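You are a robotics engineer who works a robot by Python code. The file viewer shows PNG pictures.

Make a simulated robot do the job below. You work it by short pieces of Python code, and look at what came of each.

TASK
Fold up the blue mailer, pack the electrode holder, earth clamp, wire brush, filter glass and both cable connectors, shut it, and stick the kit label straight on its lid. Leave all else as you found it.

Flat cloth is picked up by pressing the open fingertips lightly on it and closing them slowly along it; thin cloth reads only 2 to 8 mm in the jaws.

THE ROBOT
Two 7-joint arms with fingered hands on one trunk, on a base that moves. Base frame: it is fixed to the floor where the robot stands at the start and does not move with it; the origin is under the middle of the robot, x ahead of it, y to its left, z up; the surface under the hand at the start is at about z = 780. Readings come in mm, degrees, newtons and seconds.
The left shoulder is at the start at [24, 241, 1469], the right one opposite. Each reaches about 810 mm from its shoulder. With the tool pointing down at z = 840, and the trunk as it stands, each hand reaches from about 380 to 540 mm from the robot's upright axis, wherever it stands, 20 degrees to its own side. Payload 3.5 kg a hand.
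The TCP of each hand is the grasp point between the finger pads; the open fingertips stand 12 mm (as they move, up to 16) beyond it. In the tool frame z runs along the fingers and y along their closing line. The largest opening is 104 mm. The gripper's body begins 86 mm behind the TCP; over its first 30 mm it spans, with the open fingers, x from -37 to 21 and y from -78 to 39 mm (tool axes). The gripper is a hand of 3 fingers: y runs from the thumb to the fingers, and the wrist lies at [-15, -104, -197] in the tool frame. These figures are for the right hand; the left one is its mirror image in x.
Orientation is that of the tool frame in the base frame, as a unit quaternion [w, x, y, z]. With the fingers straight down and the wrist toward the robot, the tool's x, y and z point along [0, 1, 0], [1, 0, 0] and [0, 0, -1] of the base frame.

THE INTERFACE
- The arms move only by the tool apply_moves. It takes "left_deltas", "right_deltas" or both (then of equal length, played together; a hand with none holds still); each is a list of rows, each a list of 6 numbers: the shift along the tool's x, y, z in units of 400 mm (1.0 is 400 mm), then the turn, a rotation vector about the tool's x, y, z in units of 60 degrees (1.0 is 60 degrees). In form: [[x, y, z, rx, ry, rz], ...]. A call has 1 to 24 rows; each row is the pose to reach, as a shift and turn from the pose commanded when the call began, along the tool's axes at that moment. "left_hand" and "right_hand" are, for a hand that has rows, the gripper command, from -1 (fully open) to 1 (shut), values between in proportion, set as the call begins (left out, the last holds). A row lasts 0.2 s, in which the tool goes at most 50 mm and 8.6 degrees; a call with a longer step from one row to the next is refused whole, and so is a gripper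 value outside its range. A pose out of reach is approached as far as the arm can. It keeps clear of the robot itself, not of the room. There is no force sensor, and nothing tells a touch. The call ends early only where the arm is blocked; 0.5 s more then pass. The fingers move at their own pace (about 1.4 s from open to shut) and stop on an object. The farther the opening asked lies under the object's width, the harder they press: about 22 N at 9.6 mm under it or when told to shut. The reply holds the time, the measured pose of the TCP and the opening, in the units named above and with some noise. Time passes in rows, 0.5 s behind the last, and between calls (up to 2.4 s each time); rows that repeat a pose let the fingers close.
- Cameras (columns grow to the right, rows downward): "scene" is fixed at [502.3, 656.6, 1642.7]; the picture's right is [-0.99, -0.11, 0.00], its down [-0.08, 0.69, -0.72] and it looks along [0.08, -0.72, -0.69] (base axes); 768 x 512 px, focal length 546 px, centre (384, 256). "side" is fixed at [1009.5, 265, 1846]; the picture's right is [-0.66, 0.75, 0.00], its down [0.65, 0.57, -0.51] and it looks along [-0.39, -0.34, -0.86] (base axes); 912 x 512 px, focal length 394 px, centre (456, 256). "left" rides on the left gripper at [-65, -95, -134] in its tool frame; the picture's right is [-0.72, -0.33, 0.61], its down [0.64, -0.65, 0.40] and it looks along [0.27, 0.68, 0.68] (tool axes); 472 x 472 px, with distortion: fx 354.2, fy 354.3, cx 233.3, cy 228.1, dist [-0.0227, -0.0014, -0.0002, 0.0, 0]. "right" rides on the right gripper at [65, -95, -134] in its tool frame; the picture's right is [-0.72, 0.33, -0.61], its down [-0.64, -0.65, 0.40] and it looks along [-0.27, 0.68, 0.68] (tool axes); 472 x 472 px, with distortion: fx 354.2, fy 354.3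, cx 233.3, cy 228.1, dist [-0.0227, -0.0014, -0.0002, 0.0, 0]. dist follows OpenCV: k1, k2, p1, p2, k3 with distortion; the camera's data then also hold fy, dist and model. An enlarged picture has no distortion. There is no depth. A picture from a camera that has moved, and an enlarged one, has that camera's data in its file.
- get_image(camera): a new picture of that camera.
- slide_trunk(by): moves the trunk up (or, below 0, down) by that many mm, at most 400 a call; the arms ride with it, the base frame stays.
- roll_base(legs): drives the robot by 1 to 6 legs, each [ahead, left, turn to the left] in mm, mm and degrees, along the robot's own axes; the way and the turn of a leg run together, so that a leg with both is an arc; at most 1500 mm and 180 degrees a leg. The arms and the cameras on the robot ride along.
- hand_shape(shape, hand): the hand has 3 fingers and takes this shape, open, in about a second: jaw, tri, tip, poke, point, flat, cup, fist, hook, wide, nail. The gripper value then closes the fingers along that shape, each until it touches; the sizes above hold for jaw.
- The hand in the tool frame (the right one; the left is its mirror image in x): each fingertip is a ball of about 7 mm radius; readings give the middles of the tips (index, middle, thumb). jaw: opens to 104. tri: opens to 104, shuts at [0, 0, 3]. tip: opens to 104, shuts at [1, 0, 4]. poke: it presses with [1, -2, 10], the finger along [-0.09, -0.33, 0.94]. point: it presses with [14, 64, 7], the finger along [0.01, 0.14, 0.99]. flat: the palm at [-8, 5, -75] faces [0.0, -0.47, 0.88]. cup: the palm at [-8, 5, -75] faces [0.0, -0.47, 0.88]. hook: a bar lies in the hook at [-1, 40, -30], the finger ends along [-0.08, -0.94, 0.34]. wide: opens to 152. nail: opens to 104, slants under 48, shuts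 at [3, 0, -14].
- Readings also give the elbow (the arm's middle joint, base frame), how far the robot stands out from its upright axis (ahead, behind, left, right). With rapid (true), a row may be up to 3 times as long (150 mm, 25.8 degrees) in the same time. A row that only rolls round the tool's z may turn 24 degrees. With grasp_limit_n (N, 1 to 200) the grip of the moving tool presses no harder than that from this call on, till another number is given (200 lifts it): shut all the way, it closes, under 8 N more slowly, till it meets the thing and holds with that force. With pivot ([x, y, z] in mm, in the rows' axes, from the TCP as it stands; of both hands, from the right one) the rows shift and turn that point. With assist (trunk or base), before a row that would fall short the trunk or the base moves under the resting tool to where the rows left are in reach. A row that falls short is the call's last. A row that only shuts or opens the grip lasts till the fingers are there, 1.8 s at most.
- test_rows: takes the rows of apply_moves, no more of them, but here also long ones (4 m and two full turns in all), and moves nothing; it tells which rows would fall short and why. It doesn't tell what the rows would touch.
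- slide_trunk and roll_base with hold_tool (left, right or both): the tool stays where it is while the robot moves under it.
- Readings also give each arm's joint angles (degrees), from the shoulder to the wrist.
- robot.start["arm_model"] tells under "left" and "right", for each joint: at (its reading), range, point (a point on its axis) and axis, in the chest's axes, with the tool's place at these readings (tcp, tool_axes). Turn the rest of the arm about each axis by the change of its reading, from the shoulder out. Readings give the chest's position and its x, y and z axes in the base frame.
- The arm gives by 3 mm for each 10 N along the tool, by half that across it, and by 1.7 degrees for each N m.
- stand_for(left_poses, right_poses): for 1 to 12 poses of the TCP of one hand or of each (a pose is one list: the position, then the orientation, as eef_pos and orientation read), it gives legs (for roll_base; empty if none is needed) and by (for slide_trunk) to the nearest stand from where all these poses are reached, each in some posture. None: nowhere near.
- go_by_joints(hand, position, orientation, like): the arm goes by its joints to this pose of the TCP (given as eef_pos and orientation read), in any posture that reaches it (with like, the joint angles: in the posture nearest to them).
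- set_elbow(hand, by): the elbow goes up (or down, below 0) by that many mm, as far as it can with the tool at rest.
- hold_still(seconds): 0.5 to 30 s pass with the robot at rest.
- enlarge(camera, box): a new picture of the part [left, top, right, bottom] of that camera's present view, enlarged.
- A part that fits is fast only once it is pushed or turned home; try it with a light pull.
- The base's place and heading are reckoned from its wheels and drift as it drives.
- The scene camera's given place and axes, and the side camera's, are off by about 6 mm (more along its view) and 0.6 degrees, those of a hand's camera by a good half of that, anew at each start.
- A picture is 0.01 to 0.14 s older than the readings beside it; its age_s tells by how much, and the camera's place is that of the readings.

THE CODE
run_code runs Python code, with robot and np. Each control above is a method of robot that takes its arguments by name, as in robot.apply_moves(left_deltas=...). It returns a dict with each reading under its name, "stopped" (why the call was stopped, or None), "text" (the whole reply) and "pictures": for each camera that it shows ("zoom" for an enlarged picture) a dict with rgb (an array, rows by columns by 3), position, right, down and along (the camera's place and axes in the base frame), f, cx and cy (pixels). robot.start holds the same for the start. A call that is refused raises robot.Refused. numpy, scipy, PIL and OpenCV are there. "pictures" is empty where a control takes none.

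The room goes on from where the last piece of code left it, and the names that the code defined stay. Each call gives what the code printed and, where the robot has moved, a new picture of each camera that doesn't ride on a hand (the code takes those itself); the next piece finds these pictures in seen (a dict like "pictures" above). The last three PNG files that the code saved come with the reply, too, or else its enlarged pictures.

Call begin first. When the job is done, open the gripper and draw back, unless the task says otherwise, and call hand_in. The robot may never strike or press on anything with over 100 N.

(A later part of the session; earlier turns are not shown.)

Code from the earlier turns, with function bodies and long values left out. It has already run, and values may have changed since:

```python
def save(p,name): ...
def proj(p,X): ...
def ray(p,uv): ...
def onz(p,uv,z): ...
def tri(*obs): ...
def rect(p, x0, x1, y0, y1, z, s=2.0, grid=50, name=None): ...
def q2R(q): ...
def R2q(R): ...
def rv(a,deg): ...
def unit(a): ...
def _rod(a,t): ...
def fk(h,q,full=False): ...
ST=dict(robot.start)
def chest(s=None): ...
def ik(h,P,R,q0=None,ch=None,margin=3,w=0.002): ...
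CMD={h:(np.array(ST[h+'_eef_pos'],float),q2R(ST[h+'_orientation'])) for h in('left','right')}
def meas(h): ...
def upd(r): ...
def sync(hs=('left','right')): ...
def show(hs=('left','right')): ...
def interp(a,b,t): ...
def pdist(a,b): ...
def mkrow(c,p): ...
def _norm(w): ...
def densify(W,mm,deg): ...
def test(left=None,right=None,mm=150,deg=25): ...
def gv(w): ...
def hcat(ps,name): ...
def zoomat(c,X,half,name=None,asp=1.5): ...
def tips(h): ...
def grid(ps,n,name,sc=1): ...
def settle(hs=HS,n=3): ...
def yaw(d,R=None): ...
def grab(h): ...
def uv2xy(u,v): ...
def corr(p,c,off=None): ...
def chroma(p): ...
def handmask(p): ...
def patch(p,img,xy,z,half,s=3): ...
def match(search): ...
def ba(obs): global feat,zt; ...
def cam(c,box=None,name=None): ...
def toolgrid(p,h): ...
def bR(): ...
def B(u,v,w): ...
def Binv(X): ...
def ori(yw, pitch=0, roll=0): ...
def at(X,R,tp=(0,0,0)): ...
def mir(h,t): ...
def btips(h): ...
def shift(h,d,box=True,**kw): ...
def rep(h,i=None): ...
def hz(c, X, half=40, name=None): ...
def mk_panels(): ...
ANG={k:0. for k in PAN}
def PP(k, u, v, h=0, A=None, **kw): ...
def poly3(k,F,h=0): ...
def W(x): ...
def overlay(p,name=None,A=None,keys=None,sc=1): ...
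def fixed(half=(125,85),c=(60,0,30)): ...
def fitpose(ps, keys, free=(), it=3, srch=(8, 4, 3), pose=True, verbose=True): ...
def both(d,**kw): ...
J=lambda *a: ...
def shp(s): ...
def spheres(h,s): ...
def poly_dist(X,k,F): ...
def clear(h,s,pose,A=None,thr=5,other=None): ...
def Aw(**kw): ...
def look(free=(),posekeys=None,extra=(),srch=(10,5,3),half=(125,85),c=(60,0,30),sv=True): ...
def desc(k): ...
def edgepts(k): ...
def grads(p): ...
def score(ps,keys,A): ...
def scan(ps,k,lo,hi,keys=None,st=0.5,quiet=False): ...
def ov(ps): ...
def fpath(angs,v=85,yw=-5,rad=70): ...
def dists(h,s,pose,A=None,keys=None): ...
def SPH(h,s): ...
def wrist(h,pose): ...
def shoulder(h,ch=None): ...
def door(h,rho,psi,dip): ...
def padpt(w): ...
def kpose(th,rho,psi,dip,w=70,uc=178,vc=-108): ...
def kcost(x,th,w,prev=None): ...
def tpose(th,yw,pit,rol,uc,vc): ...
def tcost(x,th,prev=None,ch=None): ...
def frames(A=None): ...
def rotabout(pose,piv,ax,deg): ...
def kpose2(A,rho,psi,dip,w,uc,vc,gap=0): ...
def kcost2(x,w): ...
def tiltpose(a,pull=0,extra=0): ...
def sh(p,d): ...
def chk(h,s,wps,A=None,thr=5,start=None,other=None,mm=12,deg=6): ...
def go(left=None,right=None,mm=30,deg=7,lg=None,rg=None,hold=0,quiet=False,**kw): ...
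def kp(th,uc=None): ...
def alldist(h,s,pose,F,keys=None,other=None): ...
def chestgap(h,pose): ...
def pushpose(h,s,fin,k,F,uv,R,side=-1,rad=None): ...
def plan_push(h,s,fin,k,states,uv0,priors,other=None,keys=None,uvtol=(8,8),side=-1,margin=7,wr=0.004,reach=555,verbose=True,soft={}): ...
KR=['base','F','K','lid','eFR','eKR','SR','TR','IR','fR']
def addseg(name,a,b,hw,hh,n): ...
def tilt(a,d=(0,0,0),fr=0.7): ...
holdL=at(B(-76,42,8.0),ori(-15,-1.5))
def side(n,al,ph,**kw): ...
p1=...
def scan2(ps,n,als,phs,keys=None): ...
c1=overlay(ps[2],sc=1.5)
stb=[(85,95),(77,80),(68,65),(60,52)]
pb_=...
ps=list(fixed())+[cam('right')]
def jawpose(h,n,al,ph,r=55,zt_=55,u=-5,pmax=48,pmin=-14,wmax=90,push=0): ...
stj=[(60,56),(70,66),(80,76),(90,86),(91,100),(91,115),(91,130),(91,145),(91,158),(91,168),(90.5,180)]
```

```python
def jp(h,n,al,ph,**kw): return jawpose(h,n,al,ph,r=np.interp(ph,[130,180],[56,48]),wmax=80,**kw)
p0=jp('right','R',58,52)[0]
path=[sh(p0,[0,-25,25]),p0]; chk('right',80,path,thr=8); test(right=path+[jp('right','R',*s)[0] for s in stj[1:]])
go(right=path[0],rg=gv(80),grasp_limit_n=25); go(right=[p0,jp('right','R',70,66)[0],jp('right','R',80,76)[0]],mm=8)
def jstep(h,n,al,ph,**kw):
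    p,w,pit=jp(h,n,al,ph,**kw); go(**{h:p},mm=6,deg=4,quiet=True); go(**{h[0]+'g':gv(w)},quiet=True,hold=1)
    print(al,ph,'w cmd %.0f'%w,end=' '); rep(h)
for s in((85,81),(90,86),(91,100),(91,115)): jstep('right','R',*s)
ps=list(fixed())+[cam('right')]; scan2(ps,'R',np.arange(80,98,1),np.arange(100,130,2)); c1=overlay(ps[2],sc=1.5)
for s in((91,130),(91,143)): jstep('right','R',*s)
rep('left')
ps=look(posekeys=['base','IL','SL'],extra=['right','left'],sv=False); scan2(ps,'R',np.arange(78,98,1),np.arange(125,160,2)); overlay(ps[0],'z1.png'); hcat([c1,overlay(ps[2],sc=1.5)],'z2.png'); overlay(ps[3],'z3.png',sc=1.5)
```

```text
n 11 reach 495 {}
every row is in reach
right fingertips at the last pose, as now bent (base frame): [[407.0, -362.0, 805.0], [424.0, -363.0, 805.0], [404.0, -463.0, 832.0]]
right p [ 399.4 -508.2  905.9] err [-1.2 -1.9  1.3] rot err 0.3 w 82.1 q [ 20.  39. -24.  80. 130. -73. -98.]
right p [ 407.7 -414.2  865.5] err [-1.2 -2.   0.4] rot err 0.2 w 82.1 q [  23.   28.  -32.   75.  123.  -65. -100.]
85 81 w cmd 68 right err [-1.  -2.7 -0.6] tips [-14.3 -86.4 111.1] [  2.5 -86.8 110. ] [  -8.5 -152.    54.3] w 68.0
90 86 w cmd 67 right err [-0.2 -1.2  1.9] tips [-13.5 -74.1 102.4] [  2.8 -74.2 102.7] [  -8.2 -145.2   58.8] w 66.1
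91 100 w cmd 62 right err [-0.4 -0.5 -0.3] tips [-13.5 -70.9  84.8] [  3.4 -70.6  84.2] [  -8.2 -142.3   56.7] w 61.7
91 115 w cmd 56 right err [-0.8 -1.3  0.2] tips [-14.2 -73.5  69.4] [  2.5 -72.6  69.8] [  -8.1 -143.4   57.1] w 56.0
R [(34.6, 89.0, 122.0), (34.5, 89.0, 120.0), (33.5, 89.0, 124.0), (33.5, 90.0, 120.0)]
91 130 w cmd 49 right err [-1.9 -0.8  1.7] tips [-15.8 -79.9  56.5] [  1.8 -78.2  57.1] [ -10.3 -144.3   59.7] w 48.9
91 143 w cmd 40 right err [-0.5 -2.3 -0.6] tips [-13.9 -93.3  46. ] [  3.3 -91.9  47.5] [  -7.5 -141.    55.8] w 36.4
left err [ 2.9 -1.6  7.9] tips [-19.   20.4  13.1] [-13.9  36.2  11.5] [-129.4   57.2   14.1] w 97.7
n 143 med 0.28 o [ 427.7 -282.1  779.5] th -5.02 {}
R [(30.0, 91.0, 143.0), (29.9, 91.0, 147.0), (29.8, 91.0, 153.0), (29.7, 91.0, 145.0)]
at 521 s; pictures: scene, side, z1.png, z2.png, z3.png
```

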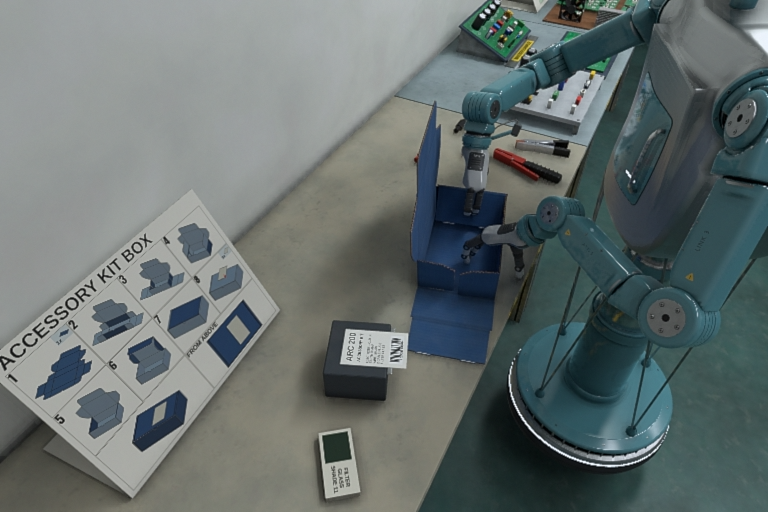

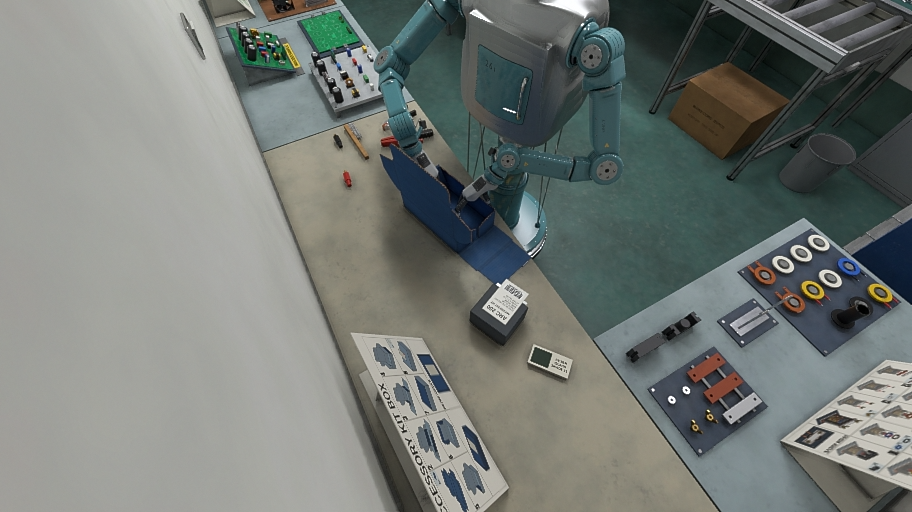

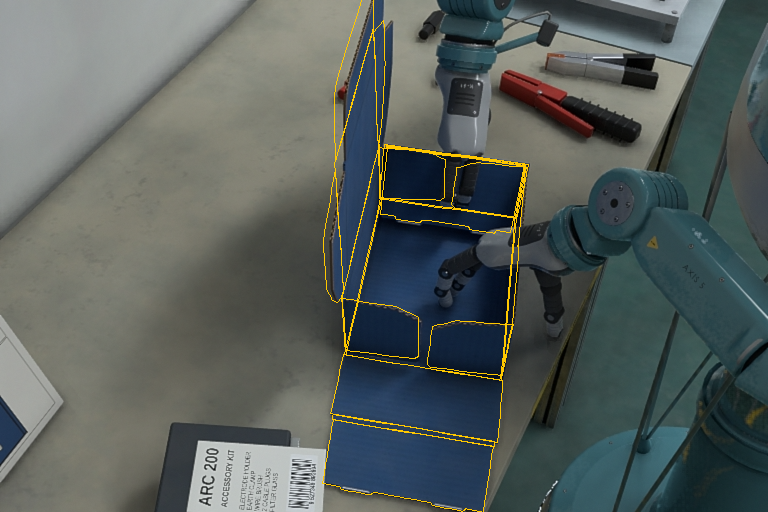

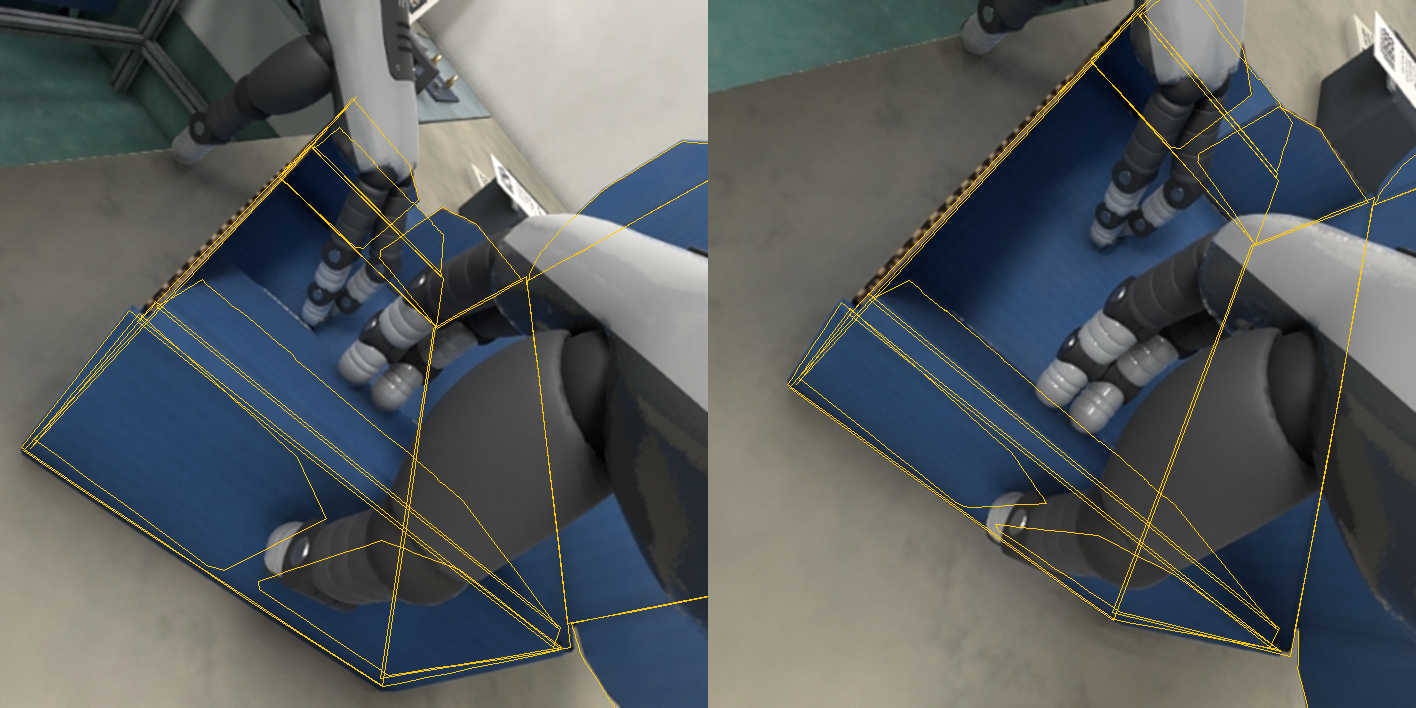

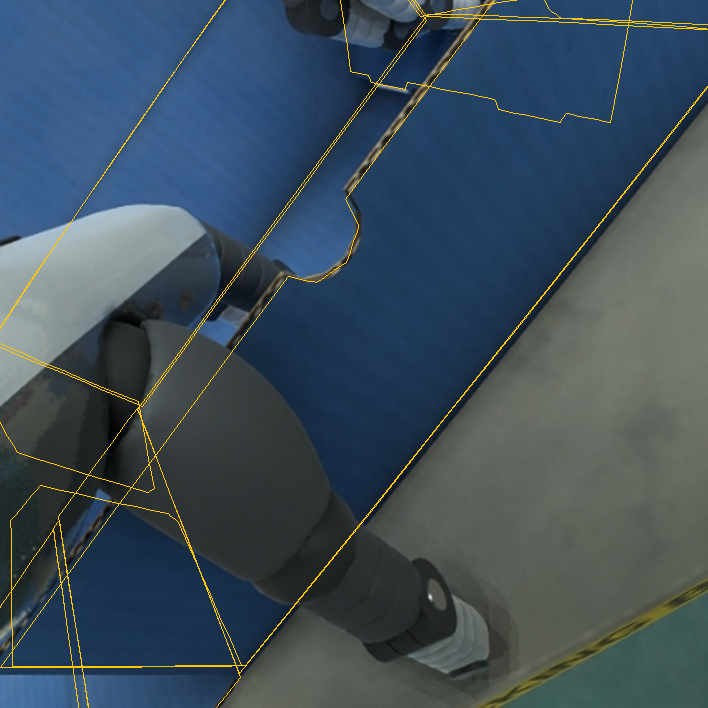

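```python
def ztab(n,name=None):
    s=1 if n=='L' else -1
    return zoomat('scene',B(0,s*122,25),36,name)
for s in((91,155),(91,165)): jstep('right','R',*s)
t1=ztab('R')
for s in((91,173),(90.5,180)): jstep('right','R',*s)
t2=ztab('R')
go(rg=gv(3),hold=3,quiet=True); rep('right'); rep('left')
t3=ztab('R'); ANG.update(side('R',90,180))
hcat([t1,t2],'z1.png'); hcat([t3,overlay(t3,keys=['base','IR','SR'])],'z2.png'); overlay(cam('right'),'z3.png',sc=1.5)
```

```text
91 155 w cmd 31 right err [-0.8 -4.1 -0.3] tips [ -14.7 -102.9   41.1] [   3.1 -101.5   40.8] [ -10.  -142.6   52.8] w 30.7
91 165 w cmd 23 right err [-2.2 -1.3  0.2] tips [ -15.7 -105.3   36.9] [   1.4 -104.5   36.8] [ -10.3 -140.7   47.3] w 27.2
91 173 w cmd 16 right err [-2.8  1.5  2. ] tips [ -16.1 -105.9   38.1] [   1.2 -105.4   38. ] [ -10.4 -139.8   46.8] w 24.2
90.5 180 w cmd 10 right err [0.2 2.  2.8] tips [ -12.3 -110.1   37. ] [   3.8 -109.1   37.7] [  -8.  -139.7   45.7] w 23.1
right err [0.2 1.6 2.7] tips [ -12.8 -112.3   37.5] [   4.4 -110.7   37.3] [  -7.6 -140.1   46.3] w 22.5
left err [ 3.4 -0.5  7.1] tips [-18.4  21.4  12.4] [-13.3  37.2  10.8] [-128.8   58.2   13.2] w 97.8
at 531 s; pictures: scene, side, z1.png, z2.png, z3.png
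```

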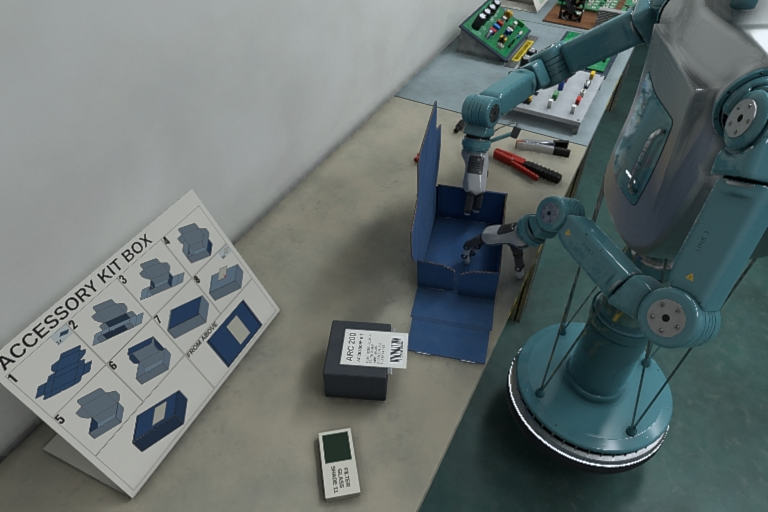

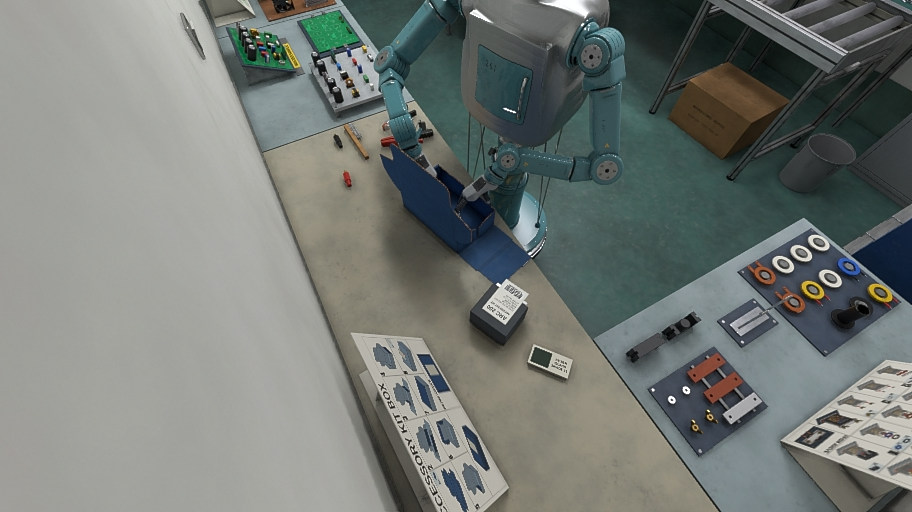

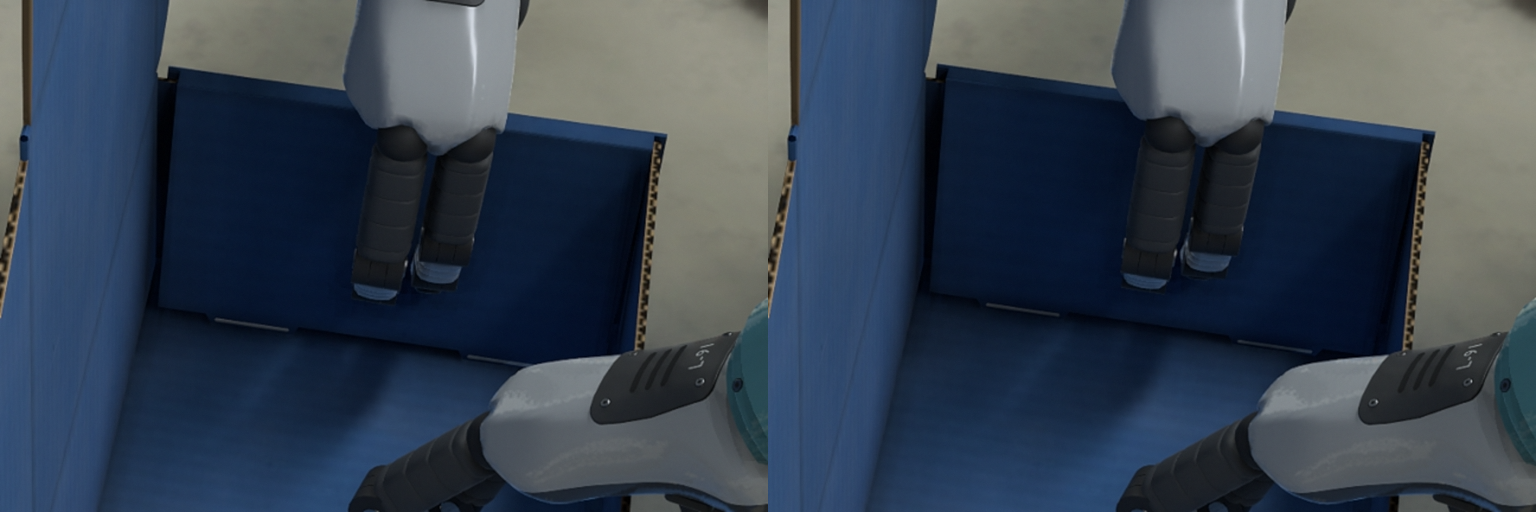

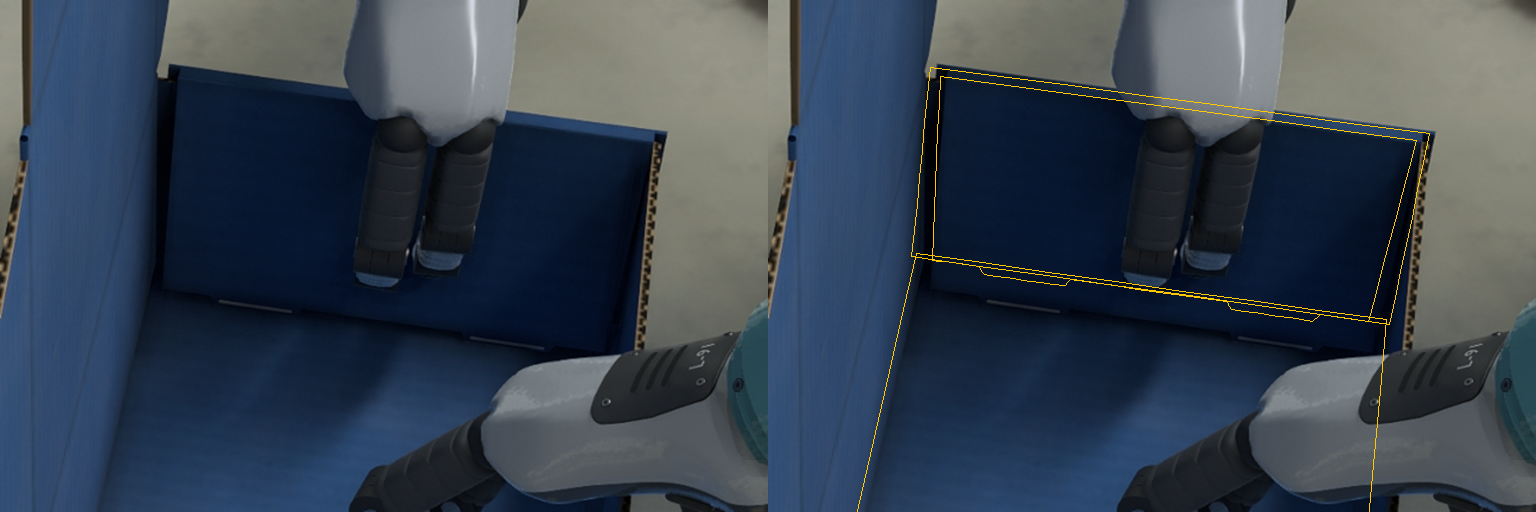

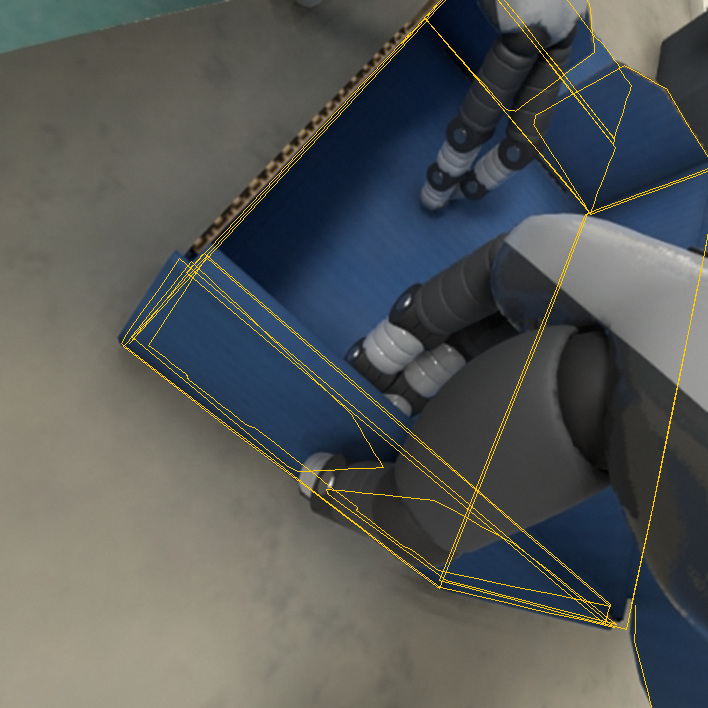

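```python
a=hz('right',B(-80,-130,82),30); b=hz('right',B(80,-130,82),35)
hcat([a,overlay(a,keys=['SR','TR','IR','eFR']),b],'z1.png')
z=zoomat('scene',B(40,-122,20),20); z2=zoomat('scene',B(60,-128,80),20)
def bright(p,g=2.2): return (255*(np.asarray(p['rgb'])/255.)**(1/g)).astype(np.uint8)
hcat([bright(z),bright(z2)],'z2.png')
print(z['f'],ST['right_fingertips'])
```

```text
6993.3 [[5.9, 16.4, 3.2], [-11.3, 18.0, 3.1], [0.7, -12.7, 1.3]]
at 531 s; pictures: z1.png, z2.png
```

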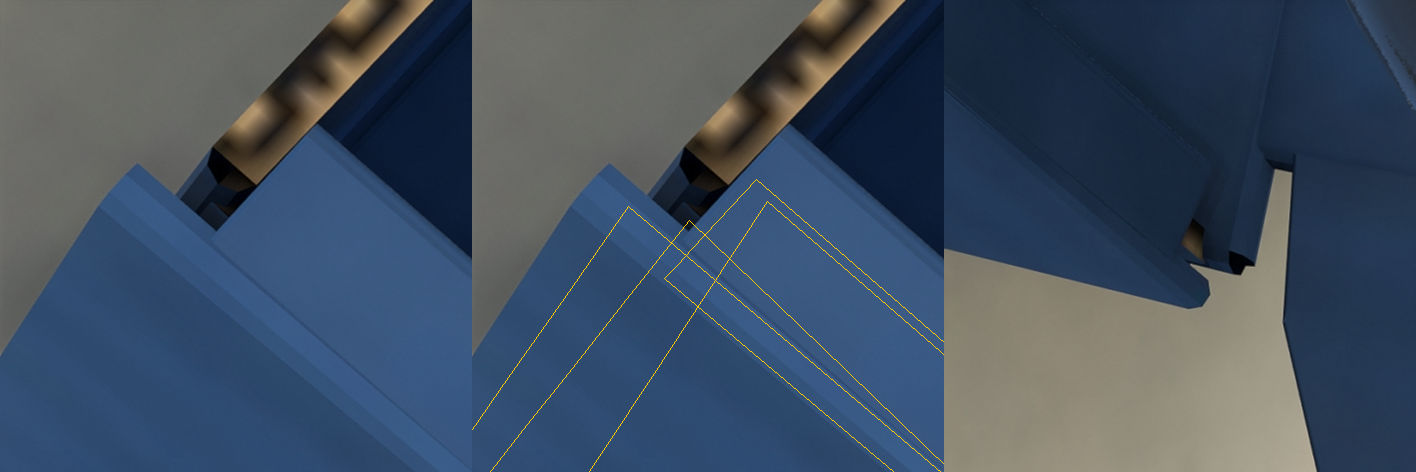

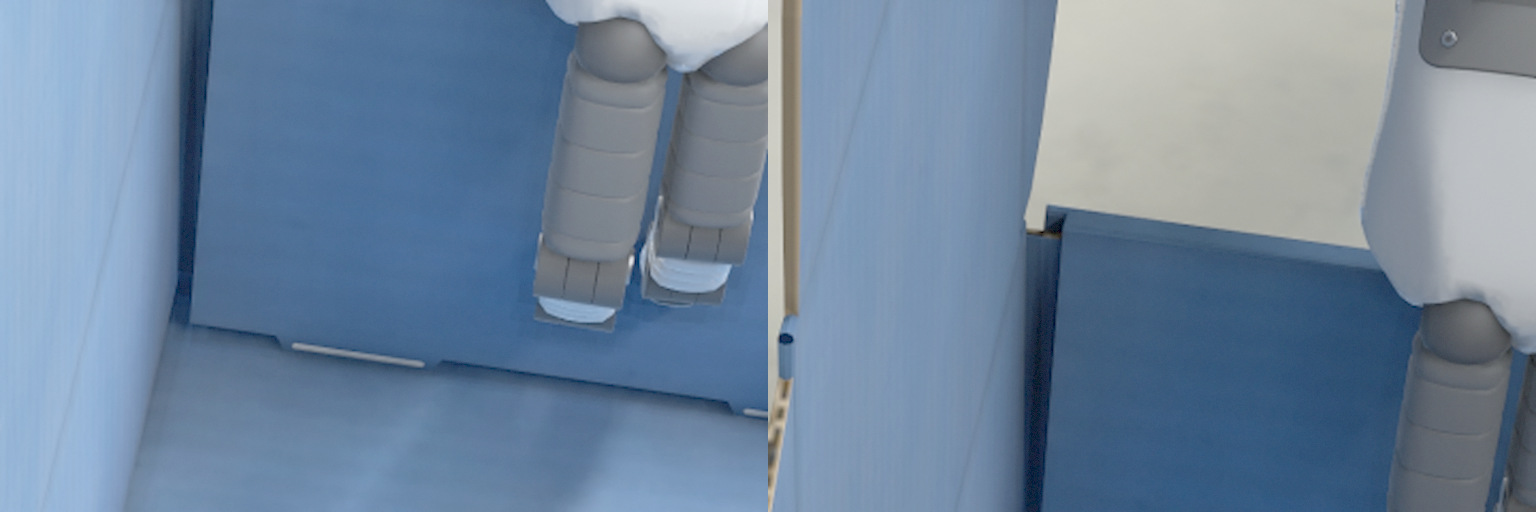

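```python
def jp2(h,n,al,ph,r,pmin=-9): return jawpose(h,n,al,ph,r=r,wmax=80,pmin=pmin)
for ph,r in((158,56),(158,63),(158,68),(166,68),(173,68),(180,68)):
    p,w,pit=jp2('right','R',91,ph,r); print(ph,r,round(w),round(pit),Binv(p[0]),clear('right',round(w)+7,p,side('R',91,ph),thr=4))
p,w,pit=jp2('right','R',91,158,50,-12); go(right=p,rg=gv(w+1),mm=4,quiet=True); rep('right')
for r in(57,63,68):
    p,w,pit=jp2('right','R',91,158,r); go(right=p,rg=gv(w+1),mm=4,quiet=True); rep('right')
for ph in(166,173):
    p,w,pit=jp2('right','R',91,ph,68); go(right=p,mm=4,quiet=True); go(rg=gv(w-2),hold=1,quiet=True); print(ph,round(w),end=' '); rep('right')
t1=ztab('R')
p,w,pit=jp2('right','R',91,178,68); go(right=p,mm=4,quiet=True); go(rg=1,hold=3,quiet=True,grasp_limit_n=200); rep('right'); rep('left')
t2=ztab('R'); hcat([bright(t1,1.6),bright(t2,1.6)],'z1.png'); overlay(cam('right'),'z2.png',sc=1.5)
```

```text
158 56 30 -9 [  -7.3 -118.9   42.3] {'t3-eFR': 2.6, 't3-SR': 2.7, 'i3-IR': 1.8, 'm3-IR': 1.4}
158 63 32 -9 [  -7.3 -117.6   36. ] {'t3-eFR': 2.5, 't3-SR': 2.6, 'i3-IR': 1.7, 'm3-IR': 1.4}
158 68 34 -9 [  -7.3 -116.8   31.5] {'t3-eFR': 2.8, 't3-SR': 2.8, 'i3-IR': 2.0, 'm3-IR': 1.6}
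166 68 25 -9 [  -7.3 -121.1   26.4] {'t3-eFR': 1.8, 't3-SR': 1.7, 'i3-IR': 1.2, 'm3-IR': 0.8}
173 68 17 -9 [  -7.2 -125.1   23. ] {'t3-eFR': 1.1, 't3-SR': 0.9, 'i3-IR': 0.5, 'm3-IR': -0.0}
180 68 9 -9 [  -7.1 -129.2   20.6] {'t3-eFR': 0.5, 't3-SR': 0.2, 'i3-IR': -0.0, 'm3-IR': -0.8}
right err [-0.8 -3.  -2. ] tips [ -13.9 -104.9   39.6] [   2.9 -105.1   39.6] [  -8.3 -141.4   48.7] w 27.7
right err [ 0.9 -2.7  1.2] tips [ -13.  -102.8   36.8] [   4.4 -102.2   36.4] [  -7.6 -139.    44.7] w 30.2
right err [ 1.1 -3.1  0.3] tips [ -13.4 -100.5   29.8] [   5.  -101.3   30.4] [  -7.  -139.5   36.7] w 31.2
right err [-0.3 -0.4  0.8] tips [-14.2 -93.6  23.9] [  3.6 -93.6  25.2] [  -7.6 -140.6   32.8] w 31.6
166 25 right err [-1.5 -1.8  0.6] tips [ -14.8 -107.3   20.8] [   2.6 -107.9   21.1] [  -9.3 -139.9   27.4] w 22.9
173 17 right err [-1.4 -3.   0.8] tips [ -14.6 -113.9   18.4] [   2.3 -113.6   18.9] [  -8.4 -141.4   24.4] w 19.8
right err [-1.4 -0.4  1.6] tips [ -16.1 -119.    18.1] [   2.7 -118.7   18.2] [  -9.2 -138.    23. ] w 10.4
left err [ 1.  -1.5  7.4] tips [-20.7  20.6  12.6] [-15.1  36.5  11.4] [-131.3   56.9   13.6] w 98.4
at 542 s; pictures: scene, side, z1.png, z2.png
```

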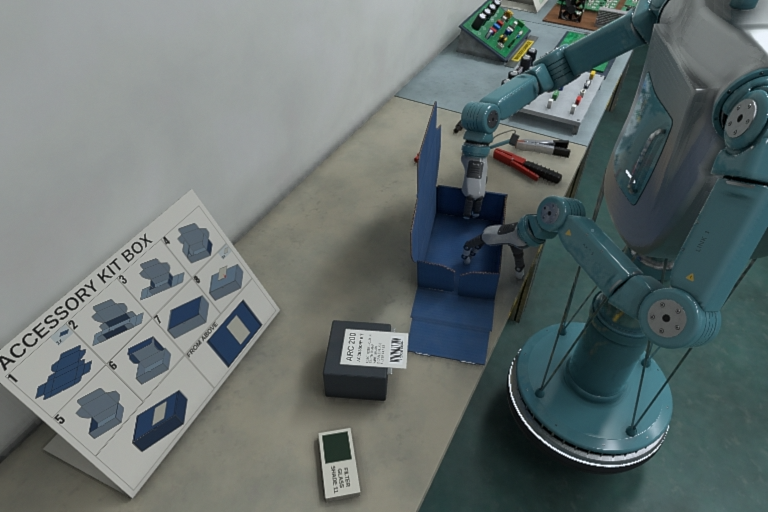

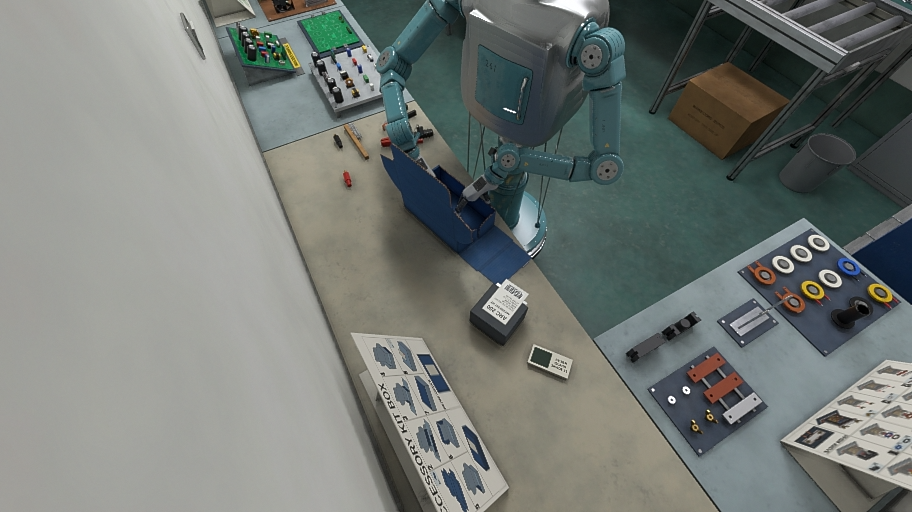

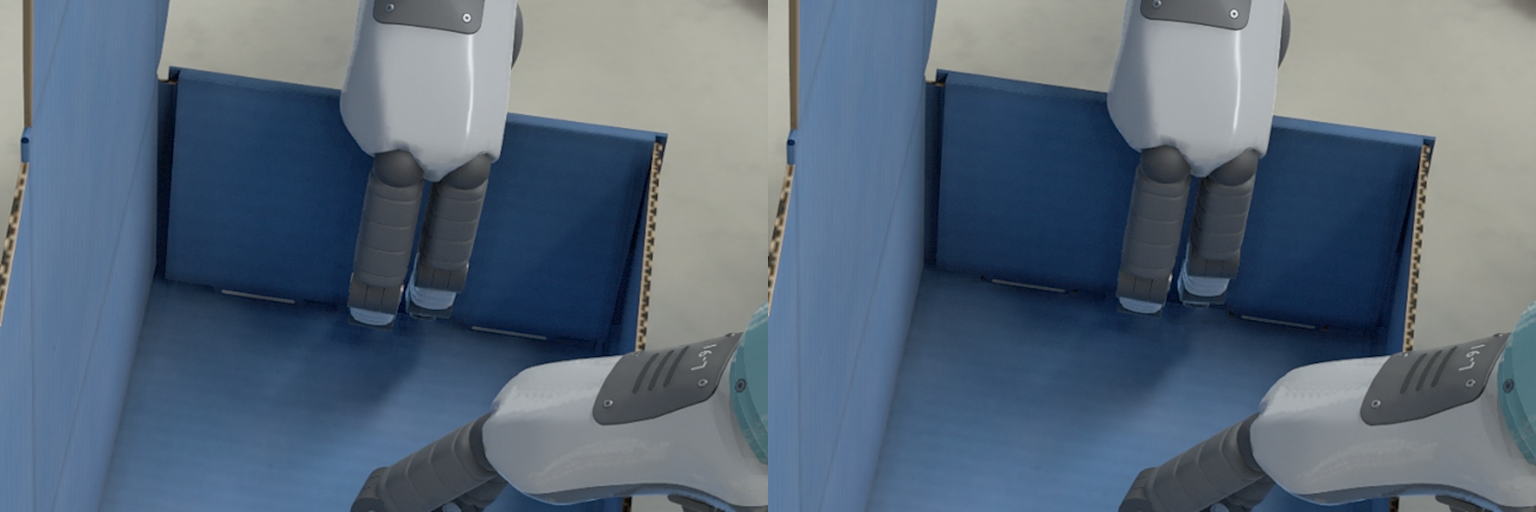

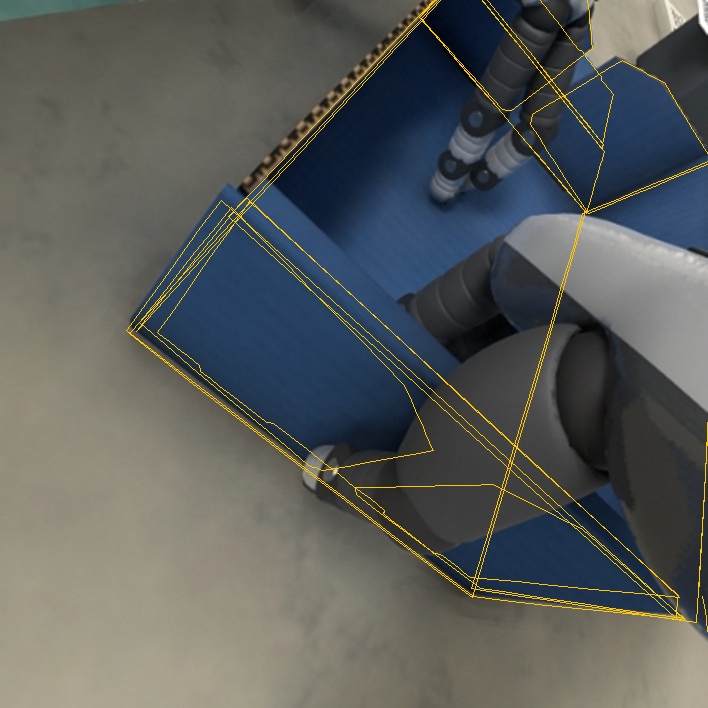

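```python
z0=zoomat('scene',B(0,-122,8),20)
go(rg=gv(22),hold=2,quiet=True); rep('right'); z1=zoomat('scene',B(0,-122,8),20)
go(rg=gv(36),hold=2,quiet=True); rep('right'); z2=zoomat('scene',B(0,-122,8),20)
grid([bright(z0,1.8),bright(z1,1.8),bright(z2,1.8),overlay(z2,keys=['IR'])],2,'z1.png')
```

```text
right err [-2.2 -1.1  0.9] tips [ -14.9 -112.7   15.4] [   1.8 -112.6   15. ] [  -9.  -147.3   20.8] w 21.7
right err [-2.  -1.2  0.8] tips [ -15.  -105.3   14.3] [   1.8 -105.4   13.7] [  -9.2 -155.    23.4] w 35.9
at 545 s; pictures: scene, side, z1.png
```

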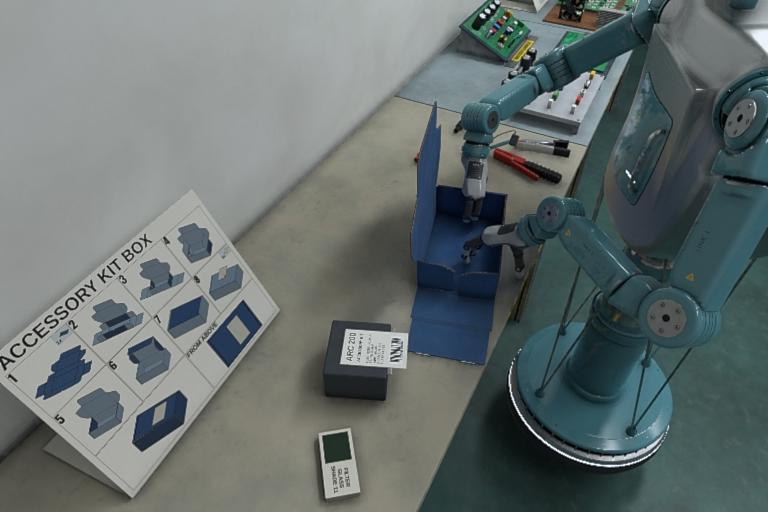

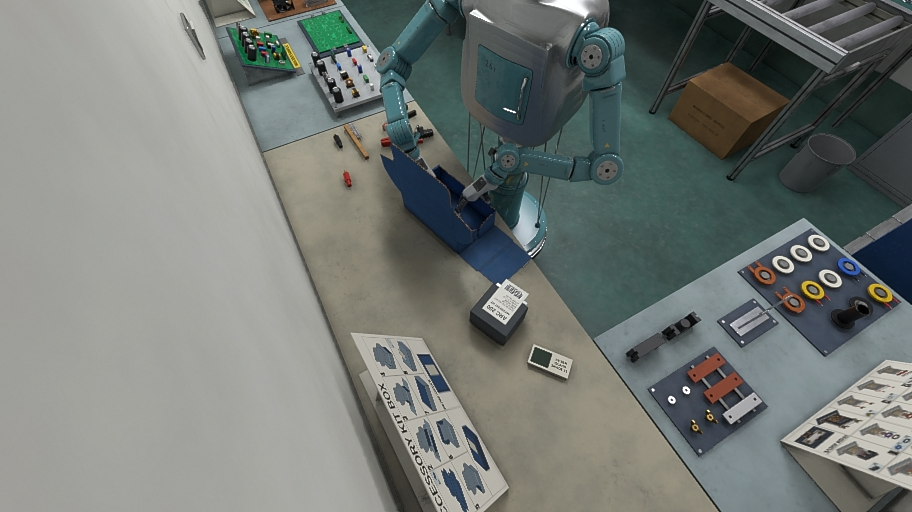

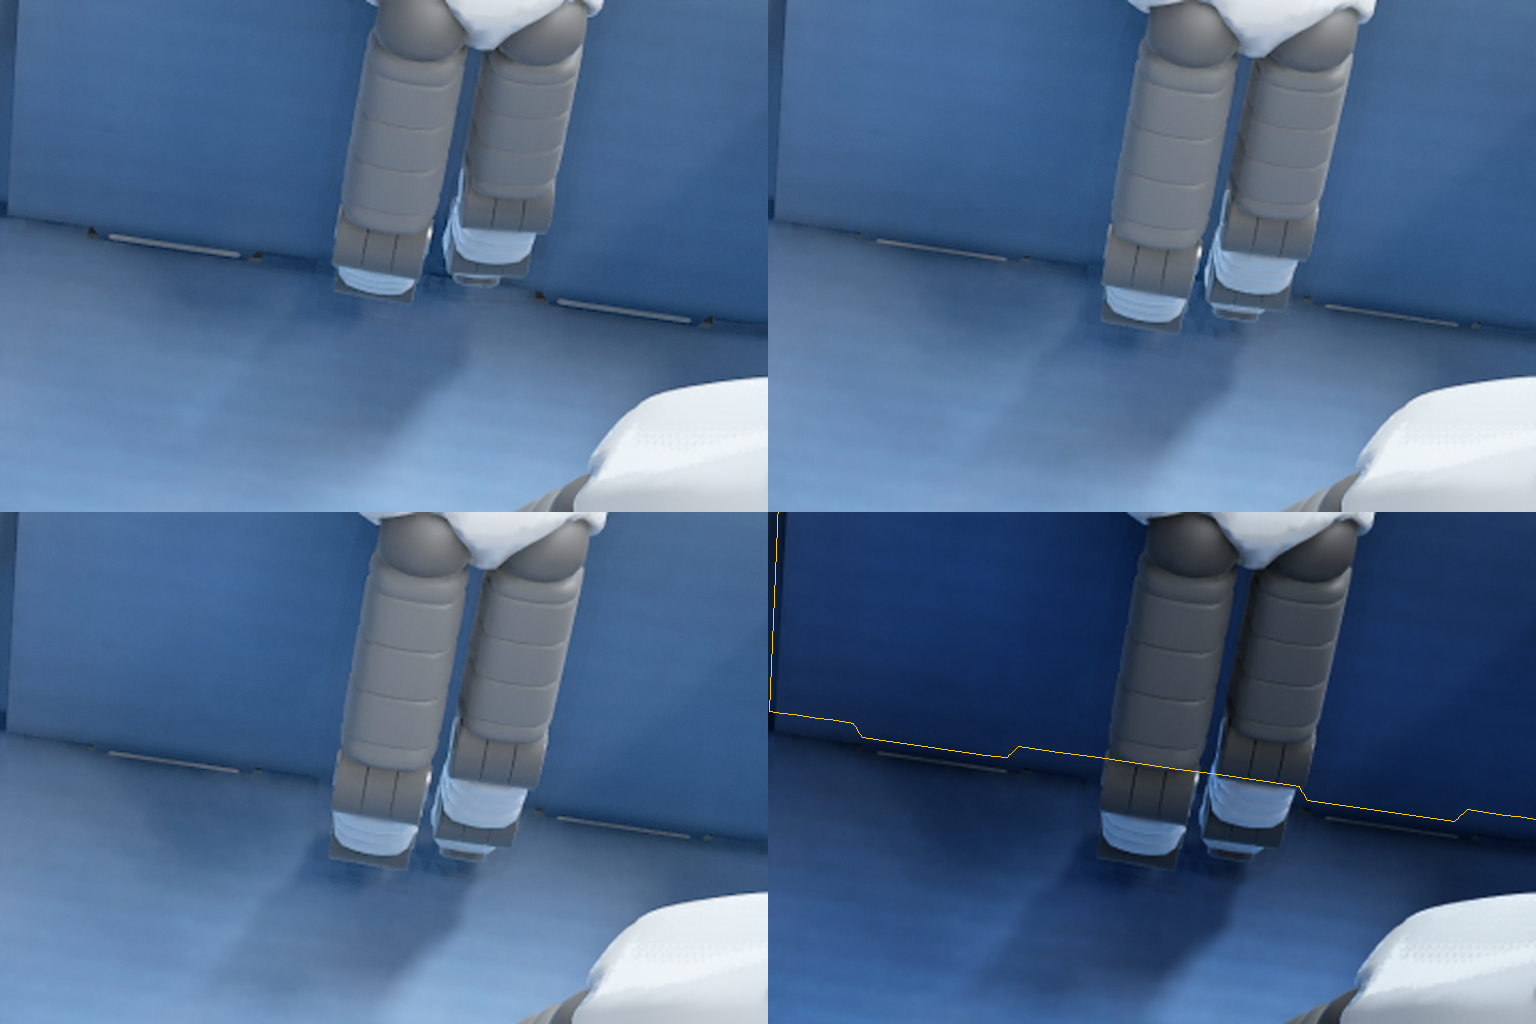

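```python
go(left=sh(CMD['left'],[0,0,20]),right=sh(CMD['right'],[0,0,25]),mm=8,quiet=True)
go(left=sh(CMD['left'],[0,0,95]),right=sh(CMD['right'],[0,0,85]),mm=15,quiet=True)
go(left=at(B(-40,260,150),ori(-45,10)),right=at(B(-70,-110,135),ori(20)),quiet=True)
upd(robot.hand_shape(shape='nail',hand='left')); go(lg=gv(46),rg=gv(36),hold=4,quiet=True)
print(ST['left_elbow'],ST['right_elbow'])
if ST['right_elbow'][2]>1060: upd(robot.set_elbow(hand='right',by=-100))
settle(n=2)
go(right=at(B(-82,-35,125),ori(0)))
ANG.update(SR=90,TR=95,IR=85)
def bpose(extra=(),keys=None,free=(),srch=(8,5,3)):
    ps=list(fixed())+[cam(h) for h in extra]; fitpose(ps[:2],keys or ['base','IL','SL','F','SR','TR'],free=list(free),srch=srch); return ps
ps=bpose(['right']); scan(ps,'K',78,95,keys=['K','lid','tuck','fL','fR']); scan(ps,'lid',-6,6); scan(ps,'F',80,100,keys=['F']); scan(ps,'eFL',75,100); scan(ps,'eKL',75,100); ov(ps)
```

```text
[83.3, 195.5, 1179.2] [187.7, -678.4, 1006.8]
right p [ 342.7 -310.3  905.9] err [-0.3 -0.5  1.4] rot err 0.5 w 35.9 q [  34.    3.  -69.  115.   -9. -112.   70.]
n 241 med 0.36 o [ 427.7 -279.8  779.5] th -5.07 {}
K [(86.5, 57.1), (95.0, 7.8), (79.0, 6.3)]
lid [(0.0, 57.1)]
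F [(91.0, 26.2), (99.5, 5.0), (83.5, 2.6)]
eFL [(89.5, 8.4), (85.0, 8.4)]
eKL [(87.5, 13.5), (99.5, 5.2), (77.0, 3.4)]
at 557 s; pictures: scene, side, z1.png, z2.png, z3.png
```

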